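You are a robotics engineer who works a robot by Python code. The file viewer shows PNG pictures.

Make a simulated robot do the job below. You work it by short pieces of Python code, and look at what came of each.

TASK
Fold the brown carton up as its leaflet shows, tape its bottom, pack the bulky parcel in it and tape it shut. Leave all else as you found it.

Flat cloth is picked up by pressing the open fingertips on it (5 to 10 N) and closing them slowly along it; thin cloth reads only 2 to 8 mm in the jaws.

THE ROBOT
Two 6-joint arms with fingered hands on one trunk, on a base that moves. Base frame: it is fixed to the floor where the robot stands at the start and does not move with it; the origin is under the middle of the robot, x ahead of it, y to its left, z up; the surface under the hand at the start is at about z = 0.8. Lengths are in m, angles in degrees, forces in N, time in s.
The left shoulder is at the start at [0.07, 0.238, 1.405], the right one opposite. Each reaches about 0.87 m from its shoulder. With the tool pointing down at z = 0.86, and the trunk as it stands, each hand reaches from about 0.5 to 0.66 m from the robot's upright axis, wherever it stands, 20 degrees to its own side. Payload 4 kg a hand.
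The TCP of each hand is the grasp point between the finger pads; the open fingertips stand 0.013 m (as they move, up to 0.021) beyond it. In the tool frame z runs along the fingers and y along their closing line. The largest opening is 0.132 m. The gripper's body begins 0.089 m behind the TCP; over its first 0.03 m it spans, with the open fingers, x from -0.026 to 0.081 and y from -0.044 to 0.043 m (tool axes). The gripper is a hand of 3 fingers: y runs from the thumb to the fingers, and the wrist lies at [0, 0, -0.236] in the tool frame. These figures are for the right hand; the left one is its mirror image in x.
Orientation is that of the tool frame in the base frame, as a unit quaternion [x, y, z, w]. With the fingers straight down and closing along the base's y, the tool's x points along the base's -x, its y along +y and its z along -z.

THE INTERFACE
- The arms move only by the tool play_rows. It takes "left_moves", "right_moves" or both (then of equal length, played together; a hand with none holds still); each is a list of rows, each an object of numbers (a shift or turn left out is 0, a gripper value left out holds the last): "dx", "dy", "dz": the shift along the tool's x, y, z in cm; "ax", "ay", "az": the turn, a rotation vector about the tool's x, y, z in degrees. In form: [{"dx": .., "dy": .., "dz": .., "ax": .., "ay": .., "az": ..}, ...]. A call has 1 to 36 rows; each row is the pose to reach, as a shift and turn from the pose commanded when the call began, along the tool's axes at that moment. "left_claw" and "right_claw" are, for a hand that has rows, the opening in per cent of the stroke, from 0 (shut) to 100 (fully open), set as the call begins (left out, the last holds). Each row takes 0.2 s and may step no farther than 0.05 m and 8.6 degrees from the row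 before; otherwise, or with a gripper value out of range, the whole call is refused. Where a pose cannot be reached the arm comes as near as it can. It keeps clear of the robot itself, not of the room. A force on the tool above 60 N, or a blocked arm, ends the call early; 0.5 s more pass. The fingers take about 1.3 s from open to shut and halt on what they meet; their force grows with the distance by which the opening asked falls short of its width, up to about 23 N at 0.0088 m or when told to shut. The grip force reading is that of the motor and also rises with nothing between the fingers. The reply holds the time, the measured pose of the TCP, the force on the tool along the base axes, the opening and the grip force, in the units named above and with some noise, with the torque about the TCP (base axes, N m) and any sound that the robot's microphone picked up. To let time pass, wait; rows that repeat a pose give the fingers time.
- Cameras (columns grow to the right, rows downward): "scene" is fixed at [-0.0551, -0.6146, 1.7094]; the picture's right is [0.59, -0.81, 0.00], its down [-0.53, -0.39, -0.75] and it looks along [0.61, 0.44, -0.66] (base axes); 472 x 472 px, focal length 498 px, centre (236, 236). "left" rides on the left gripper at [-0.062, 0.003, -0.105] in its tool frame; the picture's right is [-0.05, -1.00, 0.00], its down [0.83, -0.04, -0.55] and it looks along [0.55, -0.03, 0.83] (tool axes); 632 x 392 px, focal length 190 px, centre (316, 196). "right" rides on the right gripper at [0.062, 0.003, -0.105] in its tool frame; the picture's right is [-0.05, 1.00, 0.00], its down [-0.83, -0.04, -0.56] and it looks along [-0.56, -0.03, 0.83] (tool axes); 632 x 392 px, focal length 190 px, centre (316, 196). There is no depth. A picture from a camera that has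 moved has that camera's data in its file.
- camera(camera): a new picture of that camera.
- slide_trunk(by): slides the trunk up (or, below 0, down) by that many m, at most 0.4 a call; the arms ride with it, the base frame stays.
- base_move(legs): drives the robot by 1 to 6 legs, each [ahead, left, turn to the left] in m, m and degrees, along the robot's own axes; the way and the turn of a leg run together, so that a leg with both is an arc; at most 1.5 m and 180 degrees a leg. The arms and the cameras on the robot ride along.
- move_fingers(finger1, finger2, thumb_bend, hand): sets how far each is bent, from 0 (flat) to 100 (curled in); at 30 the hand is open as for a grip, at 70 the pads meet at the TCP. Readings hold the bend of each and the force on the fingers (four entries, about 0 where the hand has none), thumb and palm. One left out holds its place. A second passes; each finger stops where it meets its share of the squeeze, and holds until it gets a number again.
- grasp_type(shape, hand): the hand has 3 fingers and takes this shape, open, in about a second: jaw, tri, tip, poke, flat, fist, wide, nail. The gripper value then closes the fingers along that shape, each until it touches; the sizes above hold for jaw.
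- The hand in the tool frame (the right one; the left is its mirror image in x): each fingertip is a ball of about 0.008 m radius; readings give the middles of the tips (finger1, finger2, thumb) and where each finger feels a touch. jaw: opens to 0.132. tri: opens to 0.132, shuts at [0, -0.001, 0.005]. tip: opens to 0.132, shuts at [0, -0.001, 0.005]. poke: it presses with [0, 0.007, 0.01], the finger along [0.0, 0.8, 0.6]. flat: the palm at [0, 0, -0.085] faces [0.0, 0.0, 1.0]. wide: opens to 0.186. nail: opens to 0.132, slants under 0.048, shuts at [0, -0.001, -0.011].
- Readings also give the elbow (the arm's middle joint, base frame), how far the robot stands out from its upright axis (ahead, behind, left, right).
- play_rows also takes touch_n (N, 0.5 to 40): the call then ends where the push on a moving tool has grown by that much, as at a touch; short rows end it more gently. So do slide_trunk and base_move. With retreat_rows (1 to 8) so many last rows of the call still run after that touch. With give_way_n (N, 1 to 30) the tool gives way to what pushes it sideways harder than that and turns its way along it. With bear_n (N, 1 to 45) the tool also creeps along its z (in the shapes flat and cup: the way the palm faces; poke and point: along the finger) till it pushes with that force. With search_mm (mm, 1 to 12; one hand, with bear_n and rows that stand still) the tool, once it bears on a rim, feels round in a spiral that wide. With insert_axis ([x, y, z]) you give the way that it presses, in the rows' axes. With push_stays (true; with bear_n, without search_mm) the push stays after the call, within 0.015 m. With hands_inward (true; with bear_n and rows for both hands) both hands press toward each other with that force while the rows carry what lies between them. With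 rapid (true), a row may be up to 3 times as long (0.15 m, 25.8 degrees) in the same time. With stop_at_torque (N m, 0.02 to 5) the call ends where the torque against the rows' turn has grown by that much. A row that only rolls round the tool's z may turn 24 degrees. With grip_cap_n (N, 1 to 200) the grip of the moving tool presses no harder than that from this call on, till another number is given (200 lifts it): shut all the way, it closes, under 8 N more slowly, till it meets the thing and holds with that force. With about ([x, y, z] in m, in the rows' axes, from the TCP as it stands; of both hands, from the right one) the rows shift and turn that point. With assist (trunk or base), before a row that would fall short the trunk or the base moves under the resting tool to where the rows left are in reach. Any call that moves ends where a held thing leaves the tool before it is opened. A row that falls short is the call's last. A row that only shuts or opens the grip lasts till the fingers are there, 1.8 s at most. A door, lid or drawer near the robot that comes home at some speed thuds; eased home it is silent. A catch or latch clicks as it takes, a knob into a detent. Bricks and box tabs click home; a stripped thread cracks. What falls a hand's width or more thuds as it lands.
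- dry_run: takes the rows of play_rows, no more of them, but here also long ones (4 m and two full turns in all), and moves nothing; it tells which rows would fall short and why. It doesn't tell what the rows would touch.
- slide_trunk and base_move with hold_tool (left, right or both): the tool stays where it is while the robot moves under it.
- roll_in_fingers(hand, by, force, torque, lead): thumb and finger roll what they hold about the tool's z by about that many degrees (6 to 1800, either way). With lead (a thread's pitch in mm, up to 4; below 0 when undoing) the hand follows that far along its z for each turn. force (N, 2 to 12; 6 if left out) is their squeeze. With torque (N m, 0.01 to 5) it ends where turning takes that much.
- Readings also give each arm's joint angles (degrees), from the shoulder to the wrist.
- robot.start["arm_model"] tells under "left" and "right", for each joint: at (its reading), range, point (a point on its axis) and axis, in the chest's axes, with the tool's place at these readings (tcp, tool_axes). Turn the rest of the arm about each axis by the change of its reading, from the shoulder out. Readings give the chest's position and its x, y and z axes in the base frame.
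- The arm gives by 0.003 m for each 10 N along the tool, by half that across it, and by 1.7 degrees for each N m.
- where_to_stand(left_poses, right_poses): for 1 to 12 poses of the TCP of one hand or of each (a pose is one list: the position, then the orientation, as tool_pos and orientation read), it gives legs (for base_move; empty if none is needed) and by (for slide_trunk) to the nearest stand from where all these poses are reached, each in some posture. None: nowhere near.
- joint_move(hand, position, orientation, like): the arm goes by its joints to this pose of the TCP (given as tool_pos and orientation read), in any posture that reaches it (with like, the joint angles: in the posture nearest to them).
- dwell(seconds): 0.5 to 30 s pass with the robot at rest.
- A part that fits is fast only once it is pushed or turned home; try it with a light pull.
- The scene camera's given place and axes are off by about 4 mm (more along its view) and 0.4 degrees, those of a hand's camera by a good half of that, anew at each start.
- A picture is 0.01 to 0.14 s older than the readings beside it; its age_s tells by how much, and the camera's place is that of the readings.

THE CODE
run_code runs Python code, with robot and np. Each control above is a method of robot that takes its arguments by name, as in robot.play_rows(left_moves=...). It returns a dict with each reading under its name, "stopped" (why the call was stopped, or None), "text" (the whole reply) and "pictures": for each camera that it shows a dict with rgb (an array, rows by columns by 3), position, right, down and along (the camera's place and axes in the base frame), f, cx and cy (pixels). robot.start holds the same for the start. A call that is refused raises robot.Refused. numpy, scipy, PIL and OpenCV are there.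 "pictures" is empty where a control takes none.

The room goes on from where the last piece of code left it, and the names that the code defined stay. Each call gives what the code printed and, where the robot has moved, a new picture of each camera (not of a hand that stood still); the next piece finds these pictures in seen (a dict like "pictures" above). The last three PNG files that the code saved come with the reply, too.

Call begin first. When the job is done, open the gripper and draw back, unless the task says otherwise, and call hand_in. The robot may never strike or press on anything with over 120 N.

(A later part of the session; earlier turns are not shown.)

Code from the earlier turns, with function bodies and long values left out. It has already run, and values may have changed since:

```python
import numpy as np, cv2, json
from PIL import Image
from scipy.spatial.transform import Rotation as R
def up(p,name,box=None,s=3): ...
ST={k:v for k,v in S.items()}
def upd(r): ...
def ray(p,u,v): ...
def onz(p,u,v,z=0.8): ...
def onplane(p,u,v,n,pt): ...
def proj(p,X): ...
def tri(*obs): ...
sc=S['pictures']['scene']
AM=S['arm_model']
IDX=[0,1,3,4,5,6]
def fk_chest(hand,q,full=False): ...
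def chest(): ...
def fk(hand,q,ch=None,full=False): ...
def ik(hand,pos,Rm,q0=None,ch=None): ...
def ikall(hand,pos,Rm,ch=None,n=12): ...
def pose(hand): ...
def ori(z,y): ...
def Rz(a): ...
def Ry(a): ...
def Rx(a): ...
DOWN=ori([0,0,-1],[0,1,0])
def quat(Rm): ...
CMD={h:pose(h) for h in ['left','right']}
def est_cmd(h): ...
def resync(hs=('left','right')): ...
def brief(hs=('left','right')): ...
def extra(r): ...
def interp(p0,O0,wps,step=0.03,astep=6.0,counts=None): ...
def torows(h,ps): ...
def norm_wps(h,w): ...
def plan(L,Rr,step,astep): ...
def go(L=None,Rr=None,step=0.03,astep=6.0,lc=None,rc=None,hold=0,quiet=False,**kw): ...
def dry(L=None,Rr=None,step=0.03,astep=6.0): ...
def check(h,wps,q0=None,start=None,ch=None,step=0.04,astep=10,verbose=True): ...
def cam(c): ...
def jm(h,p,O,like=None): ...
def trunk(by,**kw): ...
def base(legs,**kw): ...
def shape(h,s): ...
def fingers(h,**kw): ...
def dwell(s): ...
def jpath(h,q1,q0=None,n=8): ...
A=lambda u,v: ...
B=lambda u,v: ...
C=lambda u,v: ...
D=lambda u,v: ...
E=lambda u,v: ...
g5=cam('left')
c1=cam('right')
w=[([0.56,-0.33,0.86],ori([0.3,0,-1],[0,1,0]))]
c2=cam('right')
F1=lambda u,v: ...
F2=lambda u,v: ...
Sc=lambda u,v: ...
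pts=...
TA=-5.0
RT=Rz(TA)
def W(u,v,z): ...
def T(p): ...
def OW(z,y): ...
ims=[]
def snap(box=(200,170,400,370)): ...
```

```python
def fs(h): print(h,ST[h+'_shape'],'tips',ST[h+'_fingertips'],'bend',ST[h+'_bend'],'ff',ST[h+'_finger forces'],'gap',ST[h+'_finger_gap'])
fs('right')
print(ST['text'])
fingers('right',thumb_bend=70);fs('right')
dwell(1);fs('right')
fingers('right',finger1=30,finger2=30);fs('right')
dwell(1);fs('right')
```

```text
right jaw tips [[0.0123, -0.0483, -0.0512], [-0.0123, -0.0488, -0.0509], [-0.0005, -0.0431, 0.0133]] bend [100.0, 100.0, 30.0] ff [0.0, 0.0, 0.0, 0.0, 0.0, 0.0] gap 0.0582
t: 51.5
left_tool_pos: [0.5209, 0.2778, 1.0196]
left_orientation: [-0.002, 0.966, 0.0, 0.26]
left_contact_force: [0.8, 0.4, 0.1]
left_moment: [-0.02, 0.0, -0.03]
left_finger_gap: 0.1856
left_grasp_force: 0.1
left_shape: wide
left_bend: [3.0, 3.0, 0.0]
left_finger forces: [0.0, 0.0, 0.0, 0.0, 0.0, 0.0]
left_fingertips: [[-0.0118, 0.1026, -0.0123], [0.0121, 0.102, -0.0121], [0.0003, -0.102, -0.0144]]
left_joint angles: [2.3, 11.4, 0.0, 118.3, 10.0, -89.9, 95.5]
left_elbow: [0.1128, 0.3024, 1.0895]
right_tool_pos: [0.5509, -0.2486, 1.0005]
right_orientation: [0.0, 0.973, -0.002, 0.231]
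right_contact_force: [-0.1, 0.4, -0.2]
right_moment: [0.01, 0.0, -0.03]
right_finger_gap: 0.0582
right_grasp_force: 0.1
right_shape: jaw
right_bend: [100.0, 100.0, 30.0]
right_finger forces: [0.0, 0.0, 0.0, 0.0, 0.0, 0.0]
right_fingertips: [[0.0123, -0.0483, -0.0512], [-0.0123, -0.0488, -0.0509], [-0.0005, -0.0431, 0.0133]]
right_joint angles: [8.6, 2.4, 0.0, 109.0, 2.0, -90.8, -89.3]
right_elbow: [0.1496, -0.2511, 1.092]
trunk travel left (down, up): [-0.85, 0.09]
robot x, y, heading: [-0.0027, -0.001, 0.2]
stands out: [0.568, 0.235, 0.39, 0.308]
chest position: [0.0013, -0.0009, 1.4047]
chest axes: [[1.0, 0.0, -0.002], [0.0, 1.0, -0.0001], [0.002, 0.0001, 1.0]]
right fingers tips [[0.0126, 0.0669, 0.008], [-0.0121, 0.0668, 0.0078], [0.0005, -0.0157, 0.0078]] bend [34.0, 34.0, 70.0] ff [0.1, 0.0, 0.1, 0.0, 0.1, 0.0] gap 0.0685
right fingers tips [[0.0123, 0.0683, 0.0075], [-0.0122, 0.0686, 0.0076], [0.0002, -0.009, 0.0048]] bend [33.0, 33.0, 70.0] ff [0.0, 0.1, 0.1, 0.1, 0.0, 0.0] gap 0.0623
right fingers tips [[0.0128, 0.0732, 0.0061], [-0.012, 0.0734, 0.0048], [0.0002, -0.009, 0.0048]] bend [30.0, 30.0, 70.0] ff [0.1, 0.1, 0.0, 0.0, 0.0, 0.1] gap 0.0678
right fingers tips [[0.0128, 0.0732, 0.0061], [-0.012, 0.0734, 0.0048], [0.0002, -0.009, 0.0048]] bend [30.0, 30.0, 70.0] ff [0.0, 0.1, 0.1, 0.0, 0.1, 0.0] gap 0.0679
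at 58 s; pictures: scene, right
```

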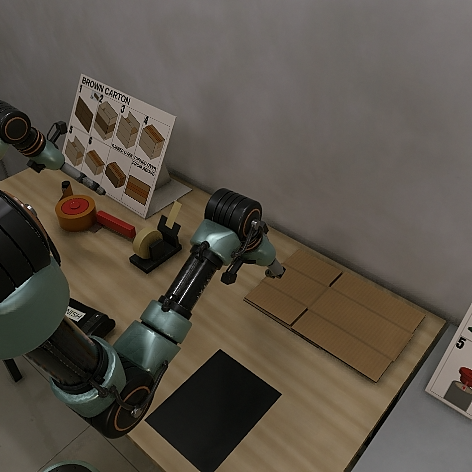

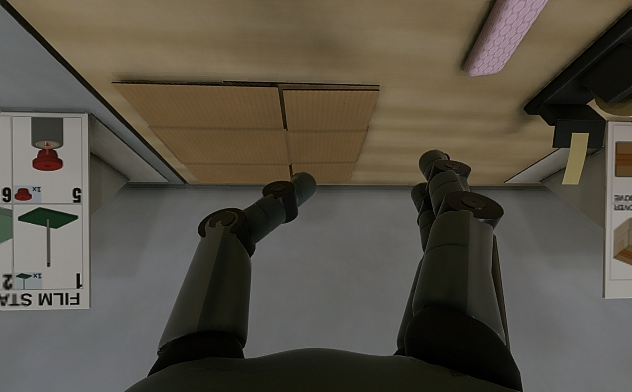

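```python
ims=[]
fingers('right',thumb_bend=0)
for b in [0,15,30,40,50,60,70,78,85]:
    fingers('right',finger1=b,finger2=b);dwell(0.5);print('F',b,ST['right_fingertips'][0],ST['right_bend'])
    if b in(0,50,70,85): ims.append(snap())
fingers('right',finger1=0,finger2=0);dwell(1)
for b in [0,15,30,40,50,60,70,85,100]:
    fingers('right',thumb_bend=b);dwell(0.5);print('T',b,ST['right_fingertips'][2],ST['right_bend'])
    if b in(50,85,100): ims.append(snap())
fingers('right',thumb_bend=30);dwell(1)
shape('right','jaw');dwell(0.5)
go(Rr=(None,None),rc=0,quiet=True);dwell(1);fs('right');ims.append(snap())
go(Rr=(None,None),rc=100,quiet=True);dwell(1)
shape('right','nail');dwell(0.5);go(Rr=(None,None),rc=20,quiet=True);dwell(1);fs('right');ims.append(snap())
go(Rr=(None,None),rc=100,quiet=True);dwell(1);shape('right','jaw');fs('right')
Image.fromarray(np.vstack([np.hstack(ims[i:i+3]) for i in (0,3,6)])).resize((1422,882)).save('a.png')
```

```text
F 0 [0.0121, 0.1028, -0.0118] [0.0, 0.0, 0.0]
F 15 [0.012, 0.0899, -0.002] [15.0, 15.0, 0.0]
F 30 [0.0119, 0.0736, 0.0054] [30.0, 30.0, 0.0]
F 40 [0.0118, 0.0578, 0.0052] [40.0, 40.0, 31.0]
F 50 [0.0113, 0.041, 0.0054] [50.0, 49.0, 30.0]
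F 60 [0.0119, 0.0249, 0.0053] [60.0, 60.0, 25.0]
F 70 [0.0122, 0.0085, 0.0055] [70.0, 70.0, 19.0]
F 78 [0.0117, -0.0053, -0.0049] [78.0, 78.0, 6.0]
F 85 [0.0126, -0.0141, -0.0169] [85.0, 85.0, 6.0]
T 0 [-0.0006, -0.0964, -0.0092] [0.0, 0.0, 0.0]
T 15 [-0.0004, -0.0903, -0.0046] [0.0, 0.0, 14.0]
T 30 [0.0, -0.0748, 0.0037] [0.0, 0.0, 17.0]
T 40 [0.0006, -0.084, -0.0006] [0.0, 0.0, 16.0]
T 50 [-0.0002, -0.0729, 0.0038] [0.0, 0.0, 20.0]
T 60 [-0.001, -0.0559, 0.0103] [0.0, 0.0, 23.0]
T 70 [0.0002, -0.0276, 0.0123] [0.0, 0.0, 30.0]
T 85 [-0.0005, 0.004, 0.0008] [0.0, 0.0, 87.0]
T 100 [0.0008, 0.028, -0.0357] [0.0, 0.0, 99.0]
  >> right joints allow a turn about the tool's z of: [260.0, -80.0]
right jaw tips [[0.0124, 0.0004, 0.0042], [-0.0121, 0.0011, 0.0044], [0.0004, -0.0033, 0.0015]] bend [73.0, 73.0, 71.0] ff [0.1, 0.0, 0.1, 0.0, 0.0, 0.1] gap 0.0
  >> right joints allow a turn about the tool's z of: [260.0, -80.0]
  >> right joints allow a turn about the tool's z of: [260.0, -80.0]
right nail tips [[0.0119, 0.0205, -0.0115], [-0.0119, 0.0213, -0.0107], [-0.0008, -0.0228, -0.012]] bend [67.0, 67.0, 51.0] ff [0.1, 0.1, 0.0, 0.0, 0.0, 0.0] gap 0.0271
  >> right joints allow a turn about the tool's z of: [260.0, -80.0]
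right jaw tips [[0.012, 0.0746, 0.0047], [-0.0118, 0.0733, 0.0051], [-0.0003, -0.0754, 0.0045]] bend [29.0, 30.0, 30.0] ff [0.0, 0.0, 0.0, 0.0, 0.0, 0.0] gap 0.1316
at 111 s; pictures: scene, right, a.png
```

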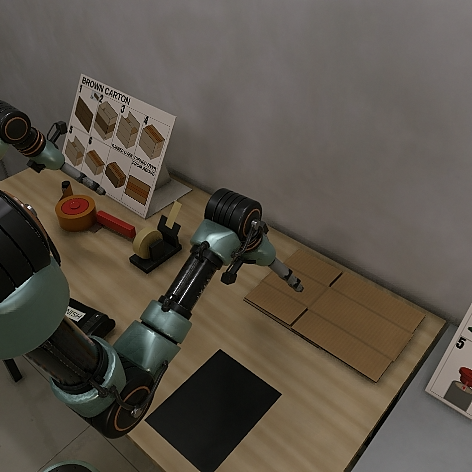

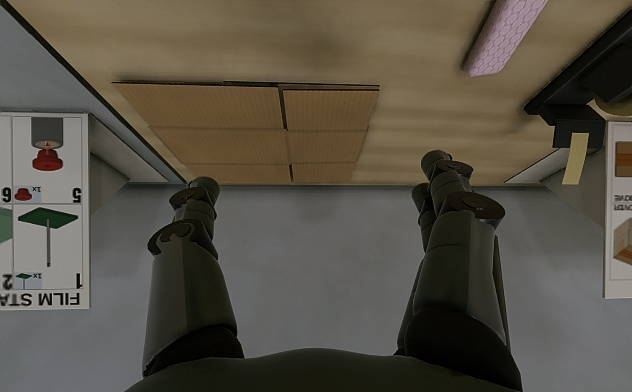

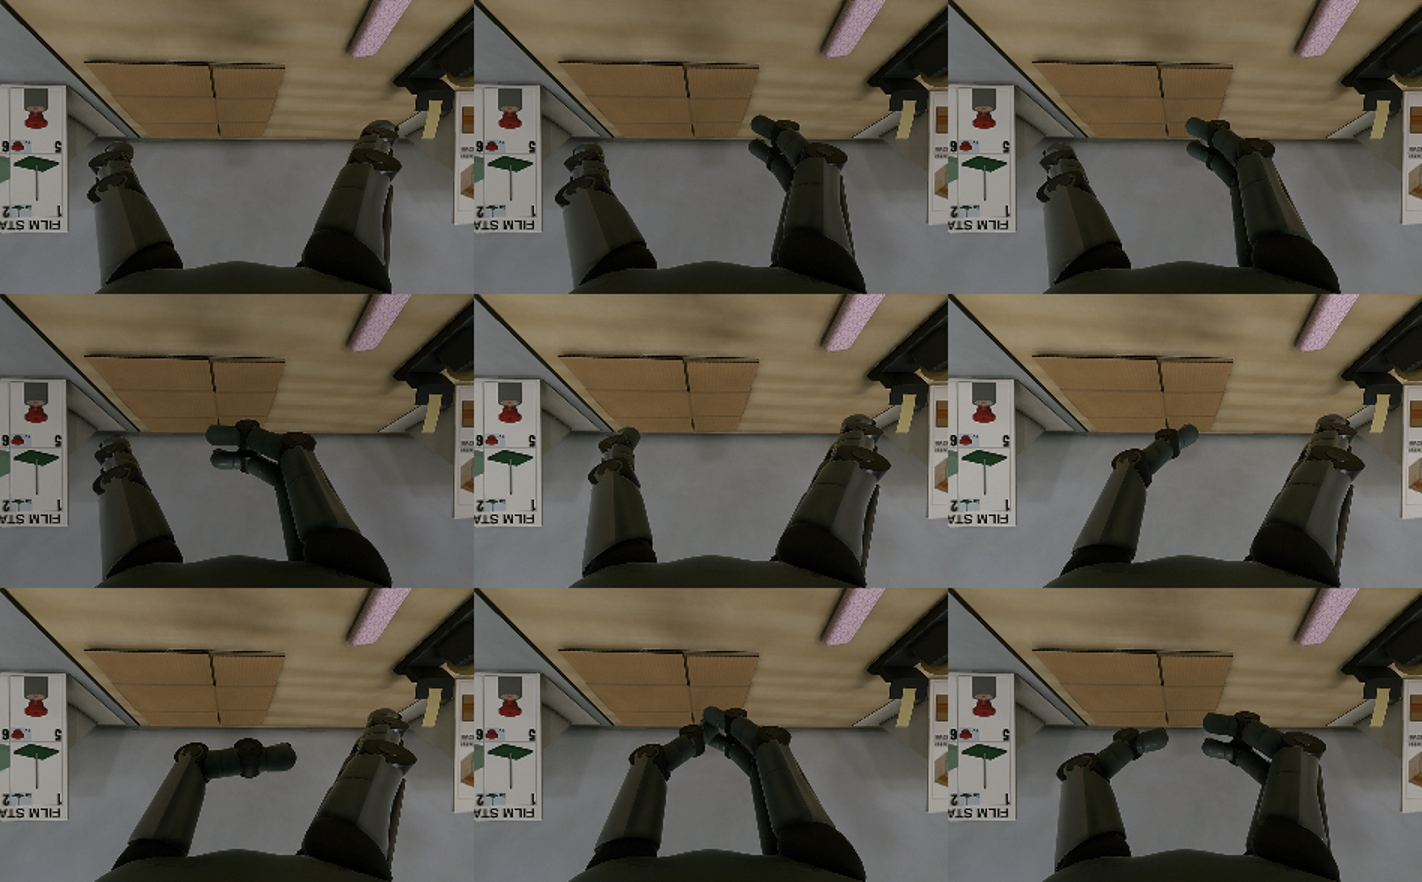

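```python
shape('left','jaw')
go(L=([0.50,0.26,1.05],ori([0.6,0.0,-0.8],[0,1,0])),Rr=([0.50,-0.24,1.05],ori([0.6,0,-0.8],[0,1,0])))
def base_to(u,v,hd=TA,**kw):
    x,y,h=ST['robot x, y, heading'];t=W(u,v,0)[:2]-[x,y]
    d=Rz(-h)[:2,:2]@t
    legs=[]
    if abs(hd-h)>0.7:
        d=Rz(-hd)[:2,:2]@t
        legs.append([0,0,float(hd-h)])
    legs.append([float(d[0]),float(d[1]),0])
    r=base(legs,**kw);print('base T',T([*ST['robot x, y, heading'][:2],0]));return r
base_to(0.0,-0.26)
```

```text
>> left joints allow a turn about the tool's z of: [260.0, -70.0]
  >> right joints allow a turn about the tool's z of: [260.0, -80.0]
L p [0.5018 0.2584 1.0486] z [ 0.6 -0.  -0.8] y [-0.    1.   -0.01] F [-0.2, -0.2, 0.7] M [0.02, 0.0, -0.03] gap 0.1318 gf 0.1 q [-3.7, 8.0, 0.0, 128.1, 6.2, -87.3, 95.2]
R p [ 0.4995 -0.2396  1.0528] z [ 0.6  -0.01 -0.8 ] y [ 0.    1.   -0.01] F [0.0, -0.7, -0.5] M [0.01, -0.04, 0.0] gap 0.1316 gf 0.1 q [-3.2, 0.5, 0.0, 129.1, 0.1, -89.0, -89.8]
L p [ 0.5005 -0.0448  1.0495] z [ 0.6  -0.05 -0.8 ] y [0.08 1.   0.  ] F [-0.4, -0.4, 0.6] M [0.01, -0.02, -0.02] gap 0.1318 gf 0.1 q [-3.9, 7.9, 0.0, 128.3, 5.9, -87.0, 95.1]
R p [ 0.4547 -0.5411  1.0526] z [ 0.6  -0.05 -0.8 ] y [0.09 1.   0.  ] F [0.1, 0.4, 0.7] M [0.03, -0.01, 0.01] gap 0.1316 gf 0.1 q [-3.5, 0.9, 0.0, 129.1, 0.6, -88.5, -89.3]
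[-0.0214, -0.2537, -5.3]
base T [ 0.0008 -0.2546  0.    ]
at 116 s; pictures: scene, right, left
```

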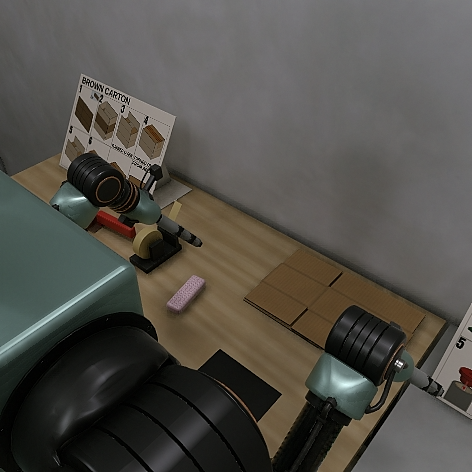

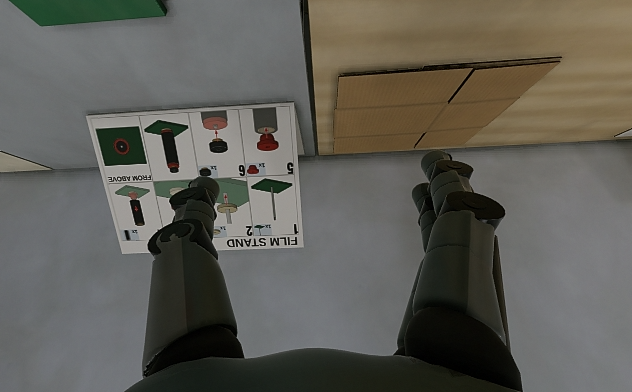

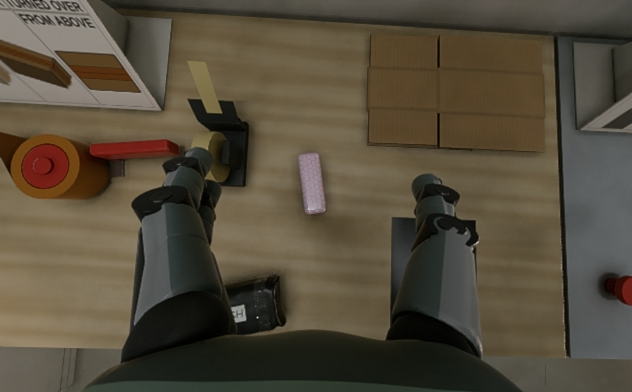

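```python
def brief(hs=('left','right')):
    if ST.get('stopped'): print('STOPPED:',ST['stopped'])
    for h in hs:
        p,O=pose(h);O=RT.T@O
        print(h[0].upper(),'T',T(p),'z',O[:,2].round(2),'y',O[:,1].round(2),'F',T(ST[h+'_contact_force']).round(1),'M',T(ST[h+'_moment']).round(2),'gap',ST[h+'_finger_gap'],'gf',ST[h+'_grasp_force'],'q',np.round(ST[h+'_joint angles']).astype(int)[IDX])
def extra(r):
    known=('t:','left_','right_','trunk travel','robot x','stands out','chest ')
    for l in r['text'].split('\n'):
        if l.strip() and not l.startswith(known) and 'joints allow a turn' not in l: print('  >>',l)
def tips(h):
    p,O=pose(h);return T(p+np.array(ST[h+'_fingertips'])@O.T)
trunk(-0.07)
OD=OW([0,0,-1],[0,1,0])
w=[(W(0.50,-0.40,0.90),OW([0.3,0,-1],[0,1,0])),(W(0.46,-0.37,0.83),OD)]
check('right',w)
go(Rr=w,rc=0)
go(Rr=(W(0.46,-0.37,0.80),None),touch_n=2,step=0.004);print(tips('right'))
go(Rr=[(W(0.46,-0.37,0.83),None),(W(0.455,-0.30,0.825),None)])
go(Rr=(W(0.455,-0.30,0.80),None),touch_n=2,step=0.004);print(tips('right'))
m1=cam('right');up(m1['rgb'][::-1,::-1],'a.png',s=2)
```

```text
L T [ 0.5022 -0.0001  0.9779] z [ 0.6 -0.  -0.8] y [ 0.  1. -0.] F [ 0.3  0.2 -0.7] M [-0.01  0.01  0.04] gap 0.1318 gf 0.0 q [ -4   8 128   6 -87  95]
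R T [ 0.4992 -0.4983  0.9841] z [ 0.6 -0.  -0.8] y [ 0.  1. -0.] F [ 0.9  0.7 -0.9] M [-0.01 -0.01  0.02] gap 0.1316 gf 0.0 q [ -4   1 129   1 -89 -89]
[-0.0186, -0.2565, 1.3345]
right end q [  9. -21.   0.  91. -21. -99. -90.] worst err 0.00 max jump 8
  >> right hand out of reach, approached as far as the arm can: row 2 (row 2: the arm would meet the robot's body; short by 0.009 m and 1.0 degrees)
  !! right off by 0.1615 m 30.2 deg
R T [ 0.4977 -0.4648  0.9552] z [ 0.5  -0.01 -0.86] y [ 0.  1. -0.] F [ 0.6 -0.8  0.3] M [-0.02 -0.02  0.01] gap 0.1152 gf 0.0 q [ -1 -10 123  -9 -92 -96]
  >> right hand out of reach, approached as far as the arm can: row 1 (row 1: the arm would meet the robot's body; short by 0.004 m and 0.0 degrees)
  !! right off by 0.1425 m 0.2 deg
Traceback (most recent call last):
  File "code22", line 18, in <module>
    go(Rr=(W(0.46,-0.37,0.80),None),touch_n=2,step=0.004);print(tips('right'))
    ~~^^^^^^^^^^^^^^^^^^^^^^^^^^^^^^^^^^^^^^^^^^^^^^^^^^^
  File "code4", line 60, in go
    r=upd(robot.play_rows(**a,**kw))
          ~~~~~~~~~~~~~~~^^^^^^^^^^
Refused: row 1 steps farther than a row can; nothing moved
at 119 s; pictures: scene, right, left
```

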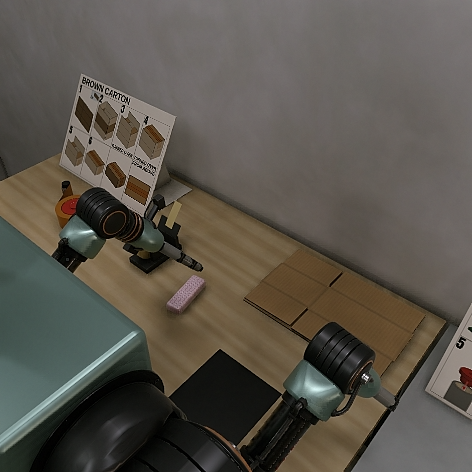

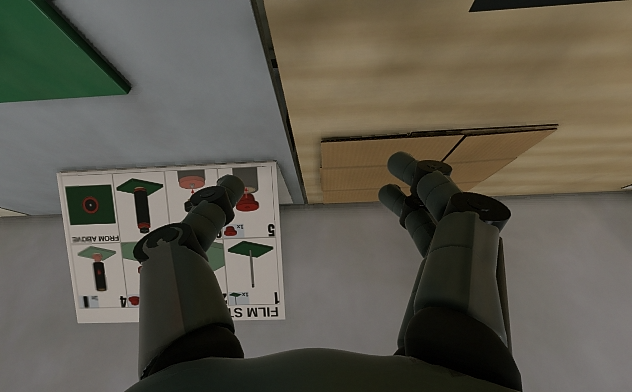

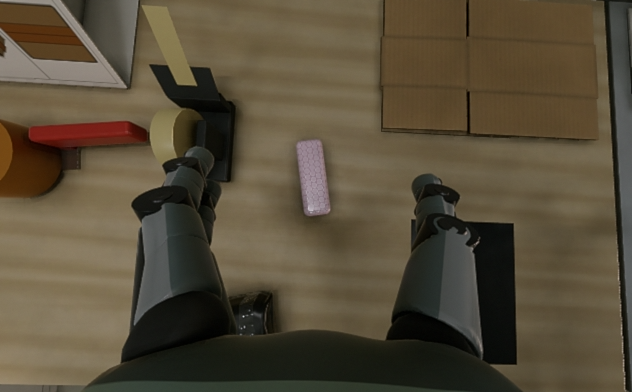

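```python
import re
resync()
def dryposes(h,ps):
    r=robot.dry_run(**{h+'_moves':torows(h,ps)});return r['text']
h='right';q0=np.array(ST['right_joint angles'])
for q1 in [-30,-10,0,10,20,30,40,50,60]:
    el=min(125,115-q1)
    qa=np.array([q1,5,0,el,0,-70,-90.])
    ps=[fk(h,q0+(qa-q0)*t) for t in (0.25,0.5,0.75,1)]
    q2s=list(range(0,-24,-2))
    for q2 in q2s:
        q=qa.copy();q[1]=q2;ps.append(fk(h,q))
    t=dryposes(h,ps).split('\n')[0]
    m=re.search(r'row (\d+)',t)
    print(q1,'first bad q2',q2s[int(m.group(1))-5] if m and int(m.group(1))>=5 else None,t[:150])
```

```text
-30 first bad q2 -10 right hand would fall short: row 10, 11, 12, 13, 14, 15, 16 (row 10: the arm would meet the robot's body; short by 0.005 m and 1.0 degrees; no clear p
-10 first bad q2 -12 right hand would fall short: row 11, 12, 13, 14, 15, 16 (row 11: the arm would meet the robot's body; short by 0.01 m and 2.0 degrees; no clear postur
0 first bad q2 -12 right hand would fall short: row 11, 12, 13, 14, 15, 16 (row 11: the arm would meet the robot's body; short by 0.013 m and 2.0 degrees; no clear postu
10 first bad q2 -12 right hand would fall short: row 11, 12, 13, 14, 15, 16 (row 11: the arm would meet the robot's body; short by 0.017 m and 2.0 degrees; the last pose 
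20 first bad q2 -12 right hand would fall short: row 11, 12, 13, 14, 15, 16 (row 11: the arm would meet the robot's body; short by 0.018 m and 2.0 degrees; the last pose 
30 first bad q2 -14 right hand would fall short: row 12, 13, 14, 15, 16 (row 12: the arm would meet the robot's body; short by 0.014 m and 1.0 degrees; the last pose is i
40 first bad q2 -18 right hand would fall short: row 14, 15, 16 (row 14: the arm would meet the robot's body; short by 0.025 m and 2.0 degrees; the last pose is in reach 
50 first bad q2 -20 right hand would fall short: row 15, 16 (row 15: the arm would meet the robot's body; short by 0.019 m and 2.0 degrees; the last pose is in reach with
60 first bad q2 -22 right hand would fall short: row 16 (row 16: the arm would meet the robot's body; short by 0.019 m and 1.0 degrees; the last pose is in reach with the
at 122 s; pictures: scene, right
```

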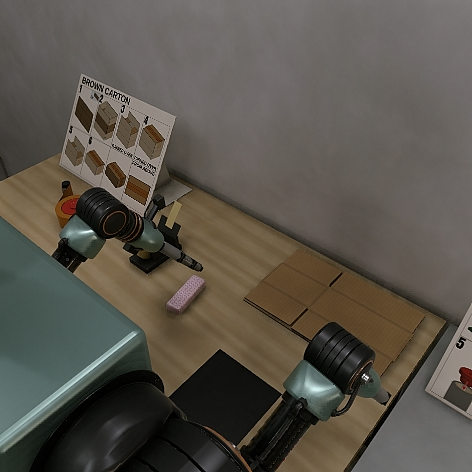

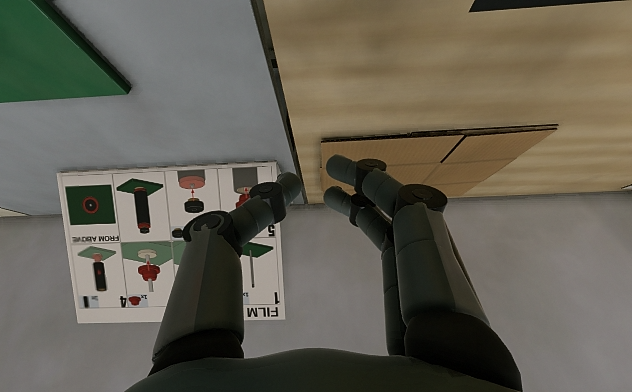

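```python
class Short(Exception): pass
def q2min(q1): return np.interp(q1,[-30,-10,20,30,40,50,60,80],[-8.5,-9.8,-10,-12.3,-15.8,-18.3,-20.3,-22.5])
def margins(h,q):
    m=AM[h]['range']
    return dict(body=q[1]-q2min(q[0]),q1=q[0]+66,elb=min(q[3]-12,144-q[3]),q5=164-abs(q[4]),q6=115-abs(q[5]),q7=172-abs(q[6]))
def check(h,wps,q0=None,start=None,ch=None,step=0.04,astep=10,verbose=True):
    w=norm_wps(h,wps);ps,_=interp(*(start or CMD[h]),w,step,astep)
    q=np.array(ST[h+'_joint angles']) if q0 is None else q0;worst=0;jm_=0;mm={};sing=99
    for p,O in ps:
        qn,e=ik(h,p,O,q,ch);worst=max(worst,e);jm_=max(jm_,np.abs(qn-q).max());q=qn;sing=min(sing,abs(q[5]))
        for k,v in margins(h,q).items(): mm[k]=min(mm.get(k,999),v)
    if verbose: print(h,'end q',q[IDX].round(0),'err %.2f'%worst,'jump %.0f'%jm_,'min|q6| %.0f'%sing,{k:int(v) for k,v in mm.items() if v<15})
    return q,worst+max(0,-mm['body'])
def go(L=None,Rr=None,step=0.03,astep=6.0,lc=None,rc=None,hold=0,quiet=False,nodry=False,**kw):
    P=plan(L,Rr,step,astep)
    for h in P: P[h]+= [P[h][-1]]*hold
    n=len(next(iter(P.values())))
    if not nodry:
        idx=np.unique(np.round(np.linspace(0,n-1,min(n,36))).astype(int))
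        t=robot.dry_run(**{h+'_moves':torows(h,[P[h][i] for i in idx]) for h in P})['text']
        if 'fall short' in t: raise Short('%d rows: '%len(idx)+' | '.join(l for l in t.split('\n') if 'fall short' in l))
    for s in range(0,n,36):
        a={h+'_moves':torows(h,P[h][s:s+36]) for h in P}
        if s==0:
            if lc is not None:a['left_claw']=lc
            if rc is not None:a['right_claw']=rc
        r=upd(robot.play_rows(**a,**kw))
        extra(r)
        short='out of reach' in r['text']
        for h in P:
            CMD[h]=P[h][min(s+36,n)-1]
            e=est_cmd(h)
            dev=np.linalg.norm(e[0]-CMD[h][0]);ad=np.degrees(R.from_matrix(e[1]@CMD[h][1].T).magnitude())
            if r['stopped'] or short or any(k in kw for k in('bear_n','give_way_n')): CMD[h]=e
            elif dev>0.006 or ad>4:
                print('  !! %s off by %.4f m %.1f deg'%(h,dev,ad))
                if np.linalg.norm(ST[h+'_contact_force'])<3: CMD[h]=e
        if short: brief(list(P));raise Short('fell short')
        if r['stopped']: break
    if not quiet: brief(list(P))
    return r
def truecmd(h):
    t=robot.dry_run(**{h+'_moves':[dict(dx=0)]})['text']
    a=np.array(json.loads(re.search(r'\(base frame\): (\[\[.*\]\])',t).group(1)))
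    O=CMD[h][1];return (a-np.array(ST[h+'_fingertips'])@O.T).mean(0)
print(truecmd('right'),CMD['right'][0])
Ot=OW([0.1,0.55,-1],[0,1,0])
w=[(W(0.50,-0.42,0.90),OW([0.3,0.3,-1],[0,1,0])),(W(0.465,-0.345,0.83),Ot),(W(0.465,-0.315,0.81),Ot)]
check('right',w)
```

```text
[ 0.4557 -0.5204  0.9549] [ 0.4555 -0.5064  0.9554]
right end q [  5. -11.  89.  18. -88. -91.] err 0.00 jump 8 min|q6| 88 {'body': 0}
at 122 s; pictures: scene, right
```

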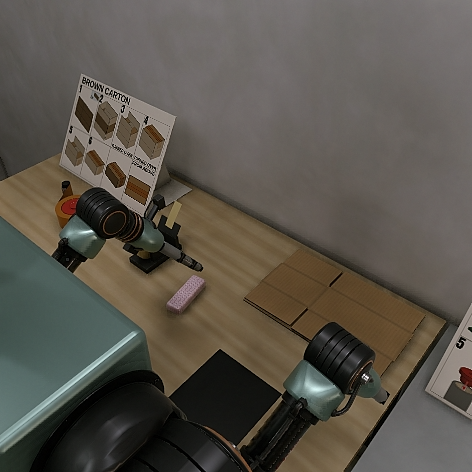

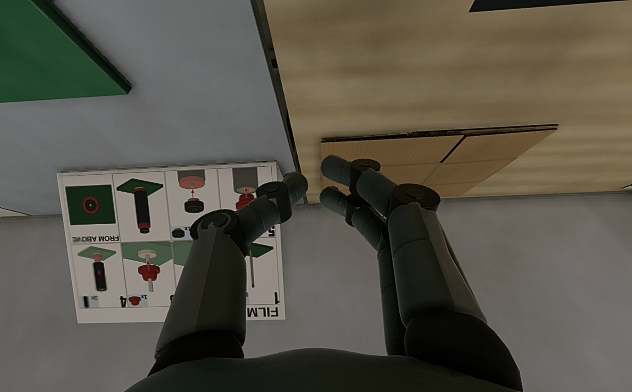

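```python
go(Rr=w[:2],rc=0);dwell(0.5)
go(Rr=(W(0.465,-0.345,0.80),None),touch_n=2,step=0.004);print(tips('right'))
go(Rr=[(W(0.465,-0.345,0.83),None),(W(0.455,-0.312,0.825),None)])
go(Rr=(W(0.455,-0.312,0.80),None),touch_n=2,step=0.004);print(tips('right'))
m1=cam('right');up(m1['rgb'][::-1,::-1],'a.png',s=2)
```

```text
R T [ 0.4683 -0.3463  0.8292] z [ 0.09  0.48 -0.87] y [-0.05  0.88  0.48] F [-0.1  0.5  0.7] M [-0.    0.01 -0.04] gap 0.0002 gf 23.0 q [  5  -6  93  23 -93 -89]
  >> stopped in row 7 (right hand): the force on the tool changed by as much as was asked; the commanded pose now lies on the row's line, as far along as the tool got
STOPPED: stopped in row 7 (right hand): the force on the tool changed by as much as was asked; the commanded pose now lies on the row's line, as far along as the tool got
R T [ 0.4658 -0.3451  0.8125] z [ 0.08  0.48 -0.87] y [-0.05  0.88  0.48] F [-0.3 -0.7  0.2] M [-0.01  0.01  0.03] gap 0.0002 gf 23.2 q [  5  -6  91  23 -90 -90]
[[ 0.4539 -0.3433  0.8085]
 [ 0.4782 -0.3426  0.8111]
 [ 0.4659 -0.3458  0.8097]]
Traceback (most recent call last):
  File "code25", line 4, in <module>
    go(Rr=[(W(0.465,-0.345,0.83),None),(W(0.455,-0.312,0.825),None)])
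    ~~^^^^^^^^^^^^^^^^^^^^^^^^^^^^^^^^^^^^^^^^^^^^^^^^^^^^^^^^^^^^^^^
  File "code24", line 22, in go
    if 'fall short' in t: raise Short('%d rows: '%len(idx)+' | '.join(l for l in t.split('\n') if 'fall short' in l))
                          ^^^^^^^^^^^^^^^^^^^^^^^^^^^^^^^^^^^^^^^^^^^^^^^^^^^^^^^^^^^^^^^^^^^^^^^^^^^^^^^^^^^^^^^^^^^
Short: 3 rows: right hand would fall short: row 3 (row 3: the arm would meet the robot's body; short by 0.014 m and 0.0 degrees; the last pose is in reach with the trunk moved by 0.1 m; with assist the robot looks for a place from which the rows are in reach)
at 127 s; pictures: scene, right
```

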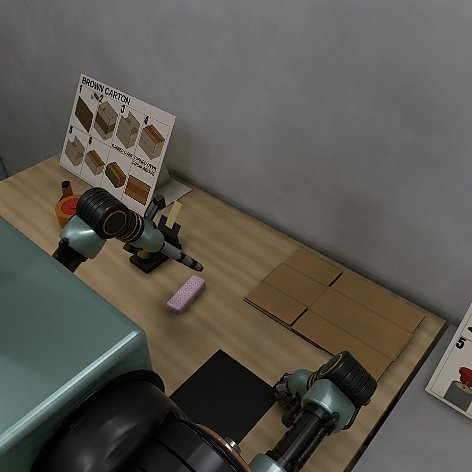

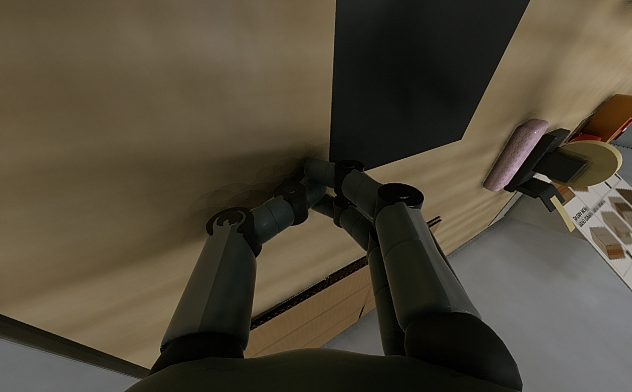

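```python
Ot=OW([0.0,0.75,-1],[0,1,0])
go(Rr=[(W(0.465,-0.345,0.83),None),(W(0.445,-0.305,0.825),Ot)])
go(Rr=(W(0.445,-0.305,0.80),None),touch_n=2,step=0.004);print(tips('right'))
m0=cam('left')
p0=CMD['right'][0].copy()
go(Rr=(p0+W(0,0,-0.0012),None),hold=3)
for k in range(1,4):
    go(Rr=(p0+W(-0.004*k,0,-0.0012),None),step=0.002,hold=2)
m1=cam('left')
go(Rr=(CMD['right'][0]+W(0,0,0.04),None))
up(np.hstack([m0['rgb'][200:390,380:560],m1['rgb'][200:390,380:560]]),'a.png',s=4)
```

```text
R T [ 0.4438 -0.306   0.8236] z [ 0.   0.6 -0.8] y [0.  0.8 0.6] F [0.7 0.3 0.5] M [0.03 0.01 0.02] gap 0.0002 gf 22.8 q [  4  -8  90  29 -93 -87]
  >> stopped in row 5 (right hand): the force on the tool changed by as much as was asked; the commanded pose now lies on the row's line, as far along as the tool got
STOPPED: stopped in row 5 (right hand): the force on the tool changed by as much as was asked; the commanded pose now lies on the row's line, as far along as the tool got
R T [ 0.4462 -0.3066  0.8112] z [ 0.   0.6 -0.8] y [0.  0.8 0.6] F [-0.2 -0.   0.9] M [ 0.03 -0.01  0.02] gap 0.0002 gf 23.2 q [  5  -7  87  30 -91 -88]
[[ 0.434  -0.3042  0.8087]
 [ 0.4579 -0.3045  0.8083]
 [ 0.4457 -0.3081  0.8091]]
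R T [ 0.446  -0.3055  0.8119] z [ 0.   0.6 -0.8] y [0.  0.8 0.6] F [-0.2 -0.1  2.5] M [ 0.02 -0.03  0.02] gap 0.0002 gf 22.8 q [  5  -7  87  30 -91 -88]
R T [ 0.4413 -0.3055  0.8112] z [ 0.   0.6 -0.8] y [0.  0.8 0.6] F [ 0.3 -0.7  0.1] M [-0.02 -0.    0.02] gap 0.0002 gf 23.0 q [  4  -8  88  29 -91 -88]
R T [ 0.4386 -0.3043  0.8123] z [ 0.   0.6 -0.8] y [0.  0.8 0.6] F [ 1.  -0.2  0.3] M [ 0.02 -0.02  0.05] gap 0.0002 gf 22.7 q [  3  -8  89  29 -92 -88]
R T [ 0.4356 -0.3044  0.8132] z [ 0.   0.6 -0.8] y [0.  0.8 0.6] F [-0.9 -0.2 -0.4] M [0.01 0.   0.03] gap 0.0002 gf 23.1 q [  3  -8  90  29 -92 -88]
R T [ 0.4331 -0.3063  0.8524] z [ 0.   0.6 -0.8] y [0.  0.8 0.6] F [0.1 0.5 0.4] M [ 0.02 -0.01  0.02] gap 0.0002 gf 22.8 q [  2  -9  97  28 -98 -85]
at 135 s; pictures: scene, right, a.png
```

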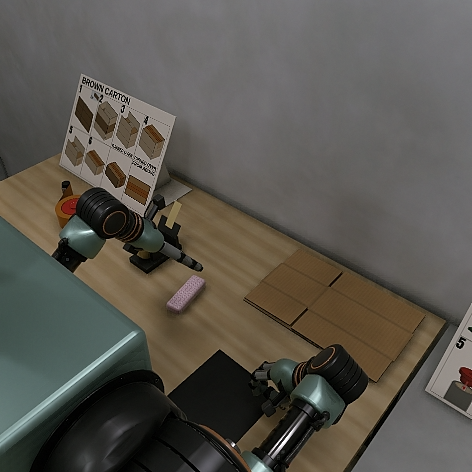

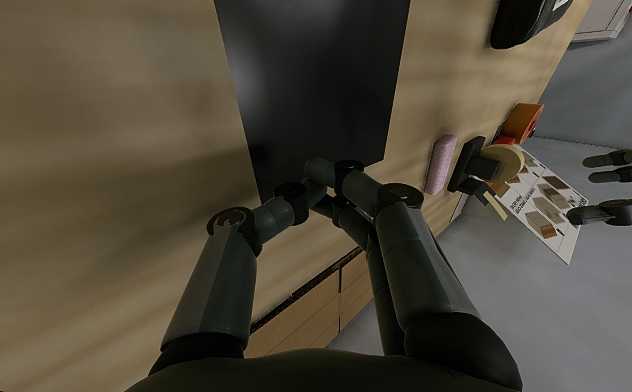

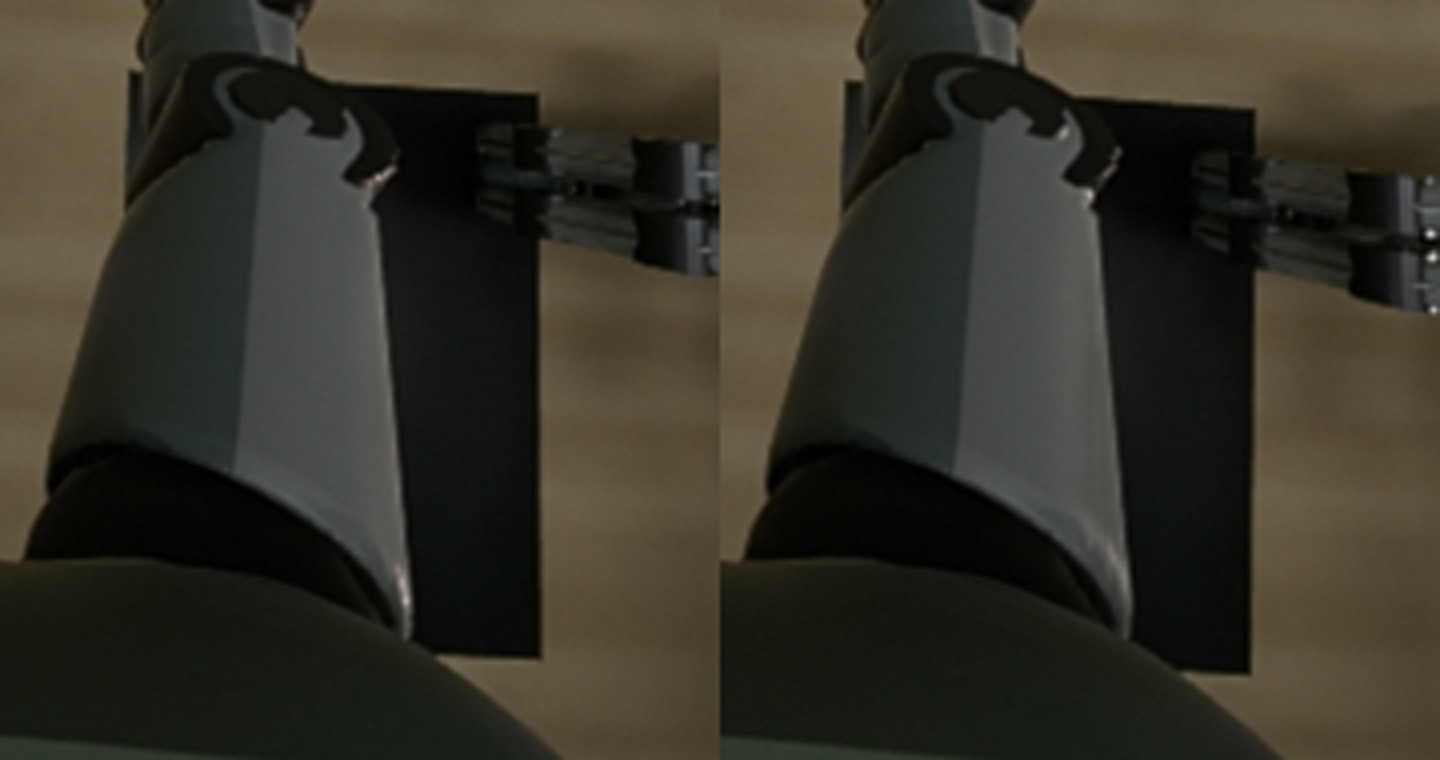

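```python
OLd=OW([0.45,-0.3,-1],[0,1,0]);ORd=OW([0.45,0.15,-1],[0,1,0])
wl=[(W(0.60,-0.08,0.93),OLd),(W(0.715,-0.135,0.845),OLd)]
wr=[(W(0.58,-0.38,0.90),OW([0.3,0.4,-1],[0,1,0])),(W(0.715,-0.425,0.845),ORd)]
check('left',wl+[(W(0.715,-0.135,0.81),OLd),(W(0.60,-0.125,0.81),OLd)]);check('right',wr+[(W(0.715,-0.425,0.81),ORd),(W(0.60,-0.415,0.81),ORd)])
go(L=wl,Rr=wr,lc=0)
dwell(0.5)
go(L=(W(0.715,-0.135,0.81),None),touch_n=2,step=0.004);print(tips('left'))
go(Rr=(W(0.715,-0.425,0.81),None),touch_n=2,step=0.004);print(tips('right'))
```

```text
left end q [ 17.  -6.  75.  10. -68.  85.] err 0.00 jump 31 min|q6| 45 {'body': 4, 'elb': 4}
right end q [ 16.  -6.  76.   2. -69. -92.] err 0.00 jump 24 min|q6| 50 {'body': 2, 'elb': 14}
L T [ 0.717  -0.135   0.8457] z [ 0.4  -0.26 -0.88] y [ 0.11  0.97 -0.24] F [-0.5  0.6 -0.1] M [-0.01 -0.01  0.  ] gap 0.0435 gf 0.0 q [ 43  -5  41  12 -59  86]
R T [ 0.7125 -0.4226  0.845 ] z [ 0.41  0.14 -0.9 ] y [-0.06  0.99  0.12] F [-0.1  0.1  0.5] M [-0.06  0.   -0.01] gap 0.0002 gf 23.0 q [ 40  -4  47   4 -62 -91]
  >> stopped in row 6 (left hand): the force on the tool changed by as much as was asked; the commanded pose now lies on the row's line, as far along as the tool got
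STOPPED: stopped in row 6 (left hand): the force on the tool changed by as much as was asked; the commanded pose now lies on the row's line, as far along as the tool got
L T [ 0.7166 -0.1343  0.8274] z [ 0.4  -0.26 -0.88] y [ 0.11  0.97 -0.24] F [ 0.5  0.  -0.5] M [ 0.01  0.   -0.05] gap 0.0 gf 22.6 q [ 44  -5  36  13 -55  85]
[[ 0.7288 -0.135   0.8299]
 [ 0.7065 -0.1352  0.8201]
 [ 0.7168 -0.138   0.827 ]]
  >> stopped in row 6 (right hand): the force on the tool changed by as much as was asked; the commanded pose now lies on the row's line, as far along as the tool got
STOPPED: stopped in row 6 (right hand): the force on the tool changed by as much as was asked; the commanded pose now lies on the row's line, as far along as the tool got
R T [ 0.7135 -0.4226  0.8289] z [ 0.41  0.13 -0.9 ] y [-0.06  0.99  0.12] F [ 0.6 -0.8  0.9] M [0. 0. 0.] gap 0.0002 gf 23.3 q [ 42  -4  41   4 -58 -92]
[[ 0.7038 -0.4219  0.8208]
 [ 0.7258 -0.422   0.8317]
 [ 0.7136 -0.425   0.8277]]
at 145 s; pictures: scene, right, left
```

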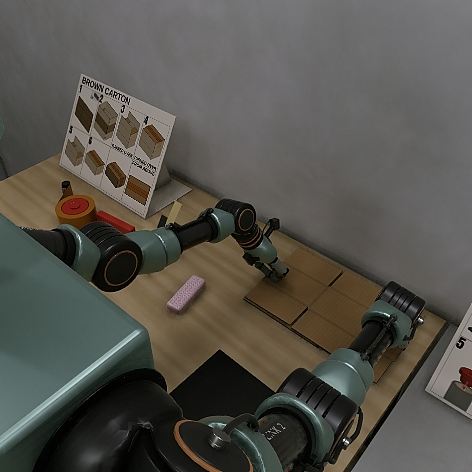

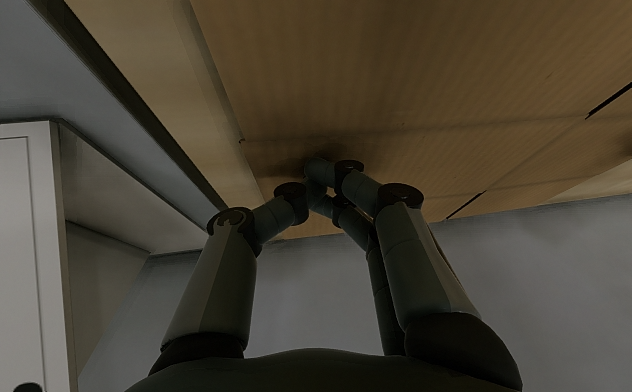

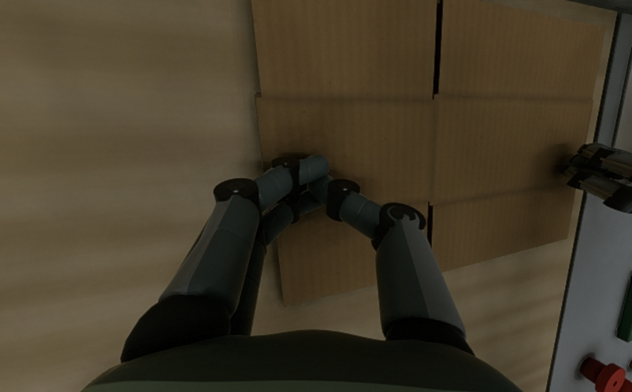

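```python
pL=CMD['left'][0].copy();pR=CMD['right'][0].copy()
go(L=(pL+W(0,0,-0.002),None),Rr=(pR+W(0,0,-0.002),None),hold=3)
for k in (1,2,3):
    go(L=(pL+W(-0.04*k,0.003*k,-0.002),None),Rr=(pR+W(-0.04*k,0.003*k,-0.002),None),step=0.006,hold=2)
go(L=(CMD['left'][0]+W(0,0,0.10),None),Rr=(CMD['right'][0]+W(0,-0.02,0.10),None))
```

```text
L T [ 0.7153 -0.1351  0.8285] z [ 0.4  -0.26 -0.88] y [ 0.11  0.97 -0.24] F [ 0.4 -0.5  1.9] M [-0.02  0.01  0.01] gap 0.0 gf 22.6 q [ 44  -5  35  13 -55  84]
R T [ 0.7134 -0.4223  0.8288] z [ 0.41  0.13 -0.9 ] y [-0.06  0.99  0.12] F [ 0.3 -0.4  4.6] M [-0.02  0.02  0.01] gap 0.0002 gf 23.4 q [ 42  -4  41   4 -58 -92]
L T [ 0.6745 -0.1314  0.829 ] z [ 0.4  -0.26 -0.88] y [ 0.11  0.97 -0.24] F [1.4 0.5 0.7] M [-0.01  0.01 -0.01] gap 0.0 gf 22.6 q [ 31  -6  57  11 -64  86]
R T [ 0.673  -0.4216  0.8283] z [ 0.41  0.14 -0.9 ] y [-0.06  0.99  0.12] F [ 1.5 -0.4  3. ] M [-0.01 -0.03 -0.02] gap 0.0002 gf 22.6 q [ 30  -5  60   3 -65 -91]
L T [ 0.6365 -0.1272  0.827 ] z [ 0.4  -0.26 -0.88] y [ 0.11  0.97 -0.24] F [0.8 0.2 2.3] M [-0.01  0.02  0.03] gap 0.0 gf 23.1 q [ 23  -6  70  10 -68  86]
R T [ 0.6348 -0.4166  0.8287] z [ 0.41  0.13 -0.9 ] y [-0.06  0.99  0.12] F [0.5 0.  4.7] M [-0.05 -0.02  0.  ] gap 0.0002 gf 22.9 q [ 22  -6  72   2 -70 -91]
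L T [ 0.5963 -0.1244  0.8274] z [ 0.4  -0.26 -0.88] y [ 0.11  0.96 -0.24] F [ 0.7 -0.8  1.5] M [-0.04  0.01  0.04] gap 0.0 gf 23.6 q [ 15  -6  81  10 -72  86]
R T [ 0.5927 -0.4104  0.8282] z [ 0.41  0.13 -0.9 ] y [-0.06  0.99  0.12] F [ 0.6 -0.9  3.7] M [0.   0.06 0.05] gap 0.0002 gf 23.1 q [ 14  -8  83   0 -73 -92]
L T [ 0.5945 -0.1229  0.9262] z [ 0.4  -0.26 -0.88] y [ 0.11  0.97 -0.24] F [ 0.9 -0.3  0. ] M [-0.01  0.03 -0.01] gap 0.0 gf 22.5 q [ 17  -8  96   8 -89  89]
R T [ 0.5935 -0.4309  0.9274] z [ 0.41  0.13 -0.9 ] y [-0.06  0.99  0.12] F [-0.1  0.1 -0.2] M [-0.01  0.02  0.03] gap 0.0002 gf 22.9 q [ 17  -6  98   2 -90 -91]
at 154 s; pictures: scene, right, left
```

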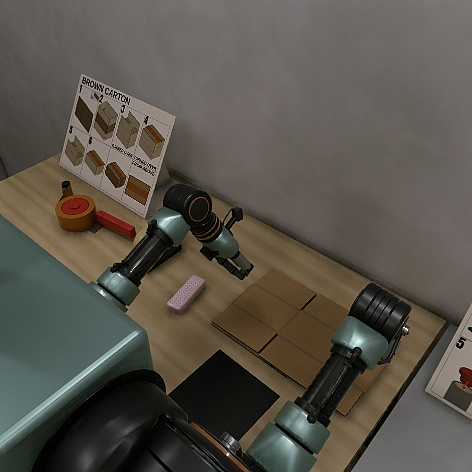

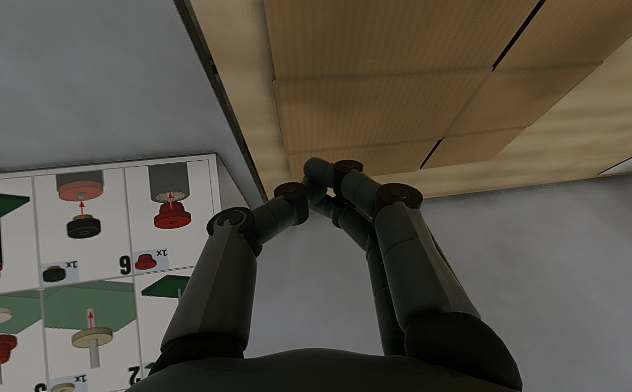

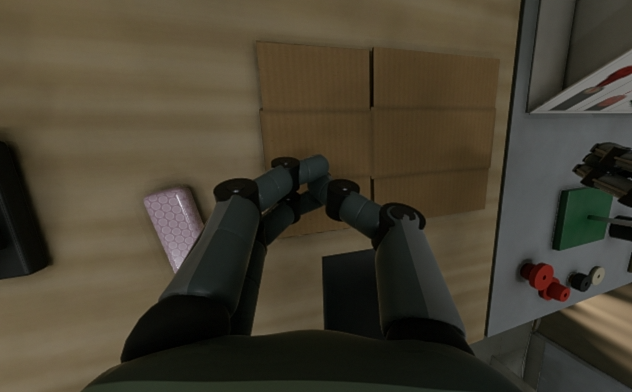

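```python
def top(p,z,u0,u1,v0,v1,res=0.0005,grid=0.05,gain=1.5):
    us=np.arange(u1,u0,-res);vs=np.arange(v1,v0,-res)
    U,V=np.meshgrid(us,vs,indexing='ij')
    X=np.stack([U,V,np.full_like(U,z)],-1)@RT.T
    uv=proj(p,X).astype(np.float32)
    im=cv2.remap(p['rgb'],uv[...,0]-0.5,uv[...,1]-0.5,cv2.INTER_CUBIC)
    im[((X-p['position'])@p['along'])<0]=0
    im=np.clip(im.astype(float)*gain,0,255).astype(np.uint8);ov=im.copy()
    for u in np.arange(np.ceil(u0/grid)*grid,u1,grid):
        y=int(round((u1-u)/res));cv2.line(ov,(0,y),(im.shape[1],y),(0,255,255),1)
    for v in np.arange(np.ceil(v0/grid)*grid,v1,grid):
        x=int(round((v1-v)/res));cv2.line(ov,(x,0),(x,im.shape[0]),(0,255,255),1)
    im=cv2.addWeighted(im,0.7,ov,0.3,0)
    for u in np.arange(np.ceil(u0/grid)*grid,u1,grid):
        cv2.putText(im,'%.2f'%u,(2,int((u1-u)/res)-2),0,0.45,(255,255,0),1)
    for v in np.arange(np.ceil(v0/grid)*grid,v1,grid):
        cv2.putText(im,'%.2f'%v,(int((v1-v)/res)+2,14),0,0.45,(255,255,0),1)
    return im
def save(im,name='a.png'): Image.fromarray(im).save(name)
save(np.vstack([top(seen['left'],0.811,0.45,0.78,-0.52,0.08),top(seen['right'],0.811,0.45,0.78,-0.52,0.08)]))
```

```text
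at 154 s; pictures: a.png
```

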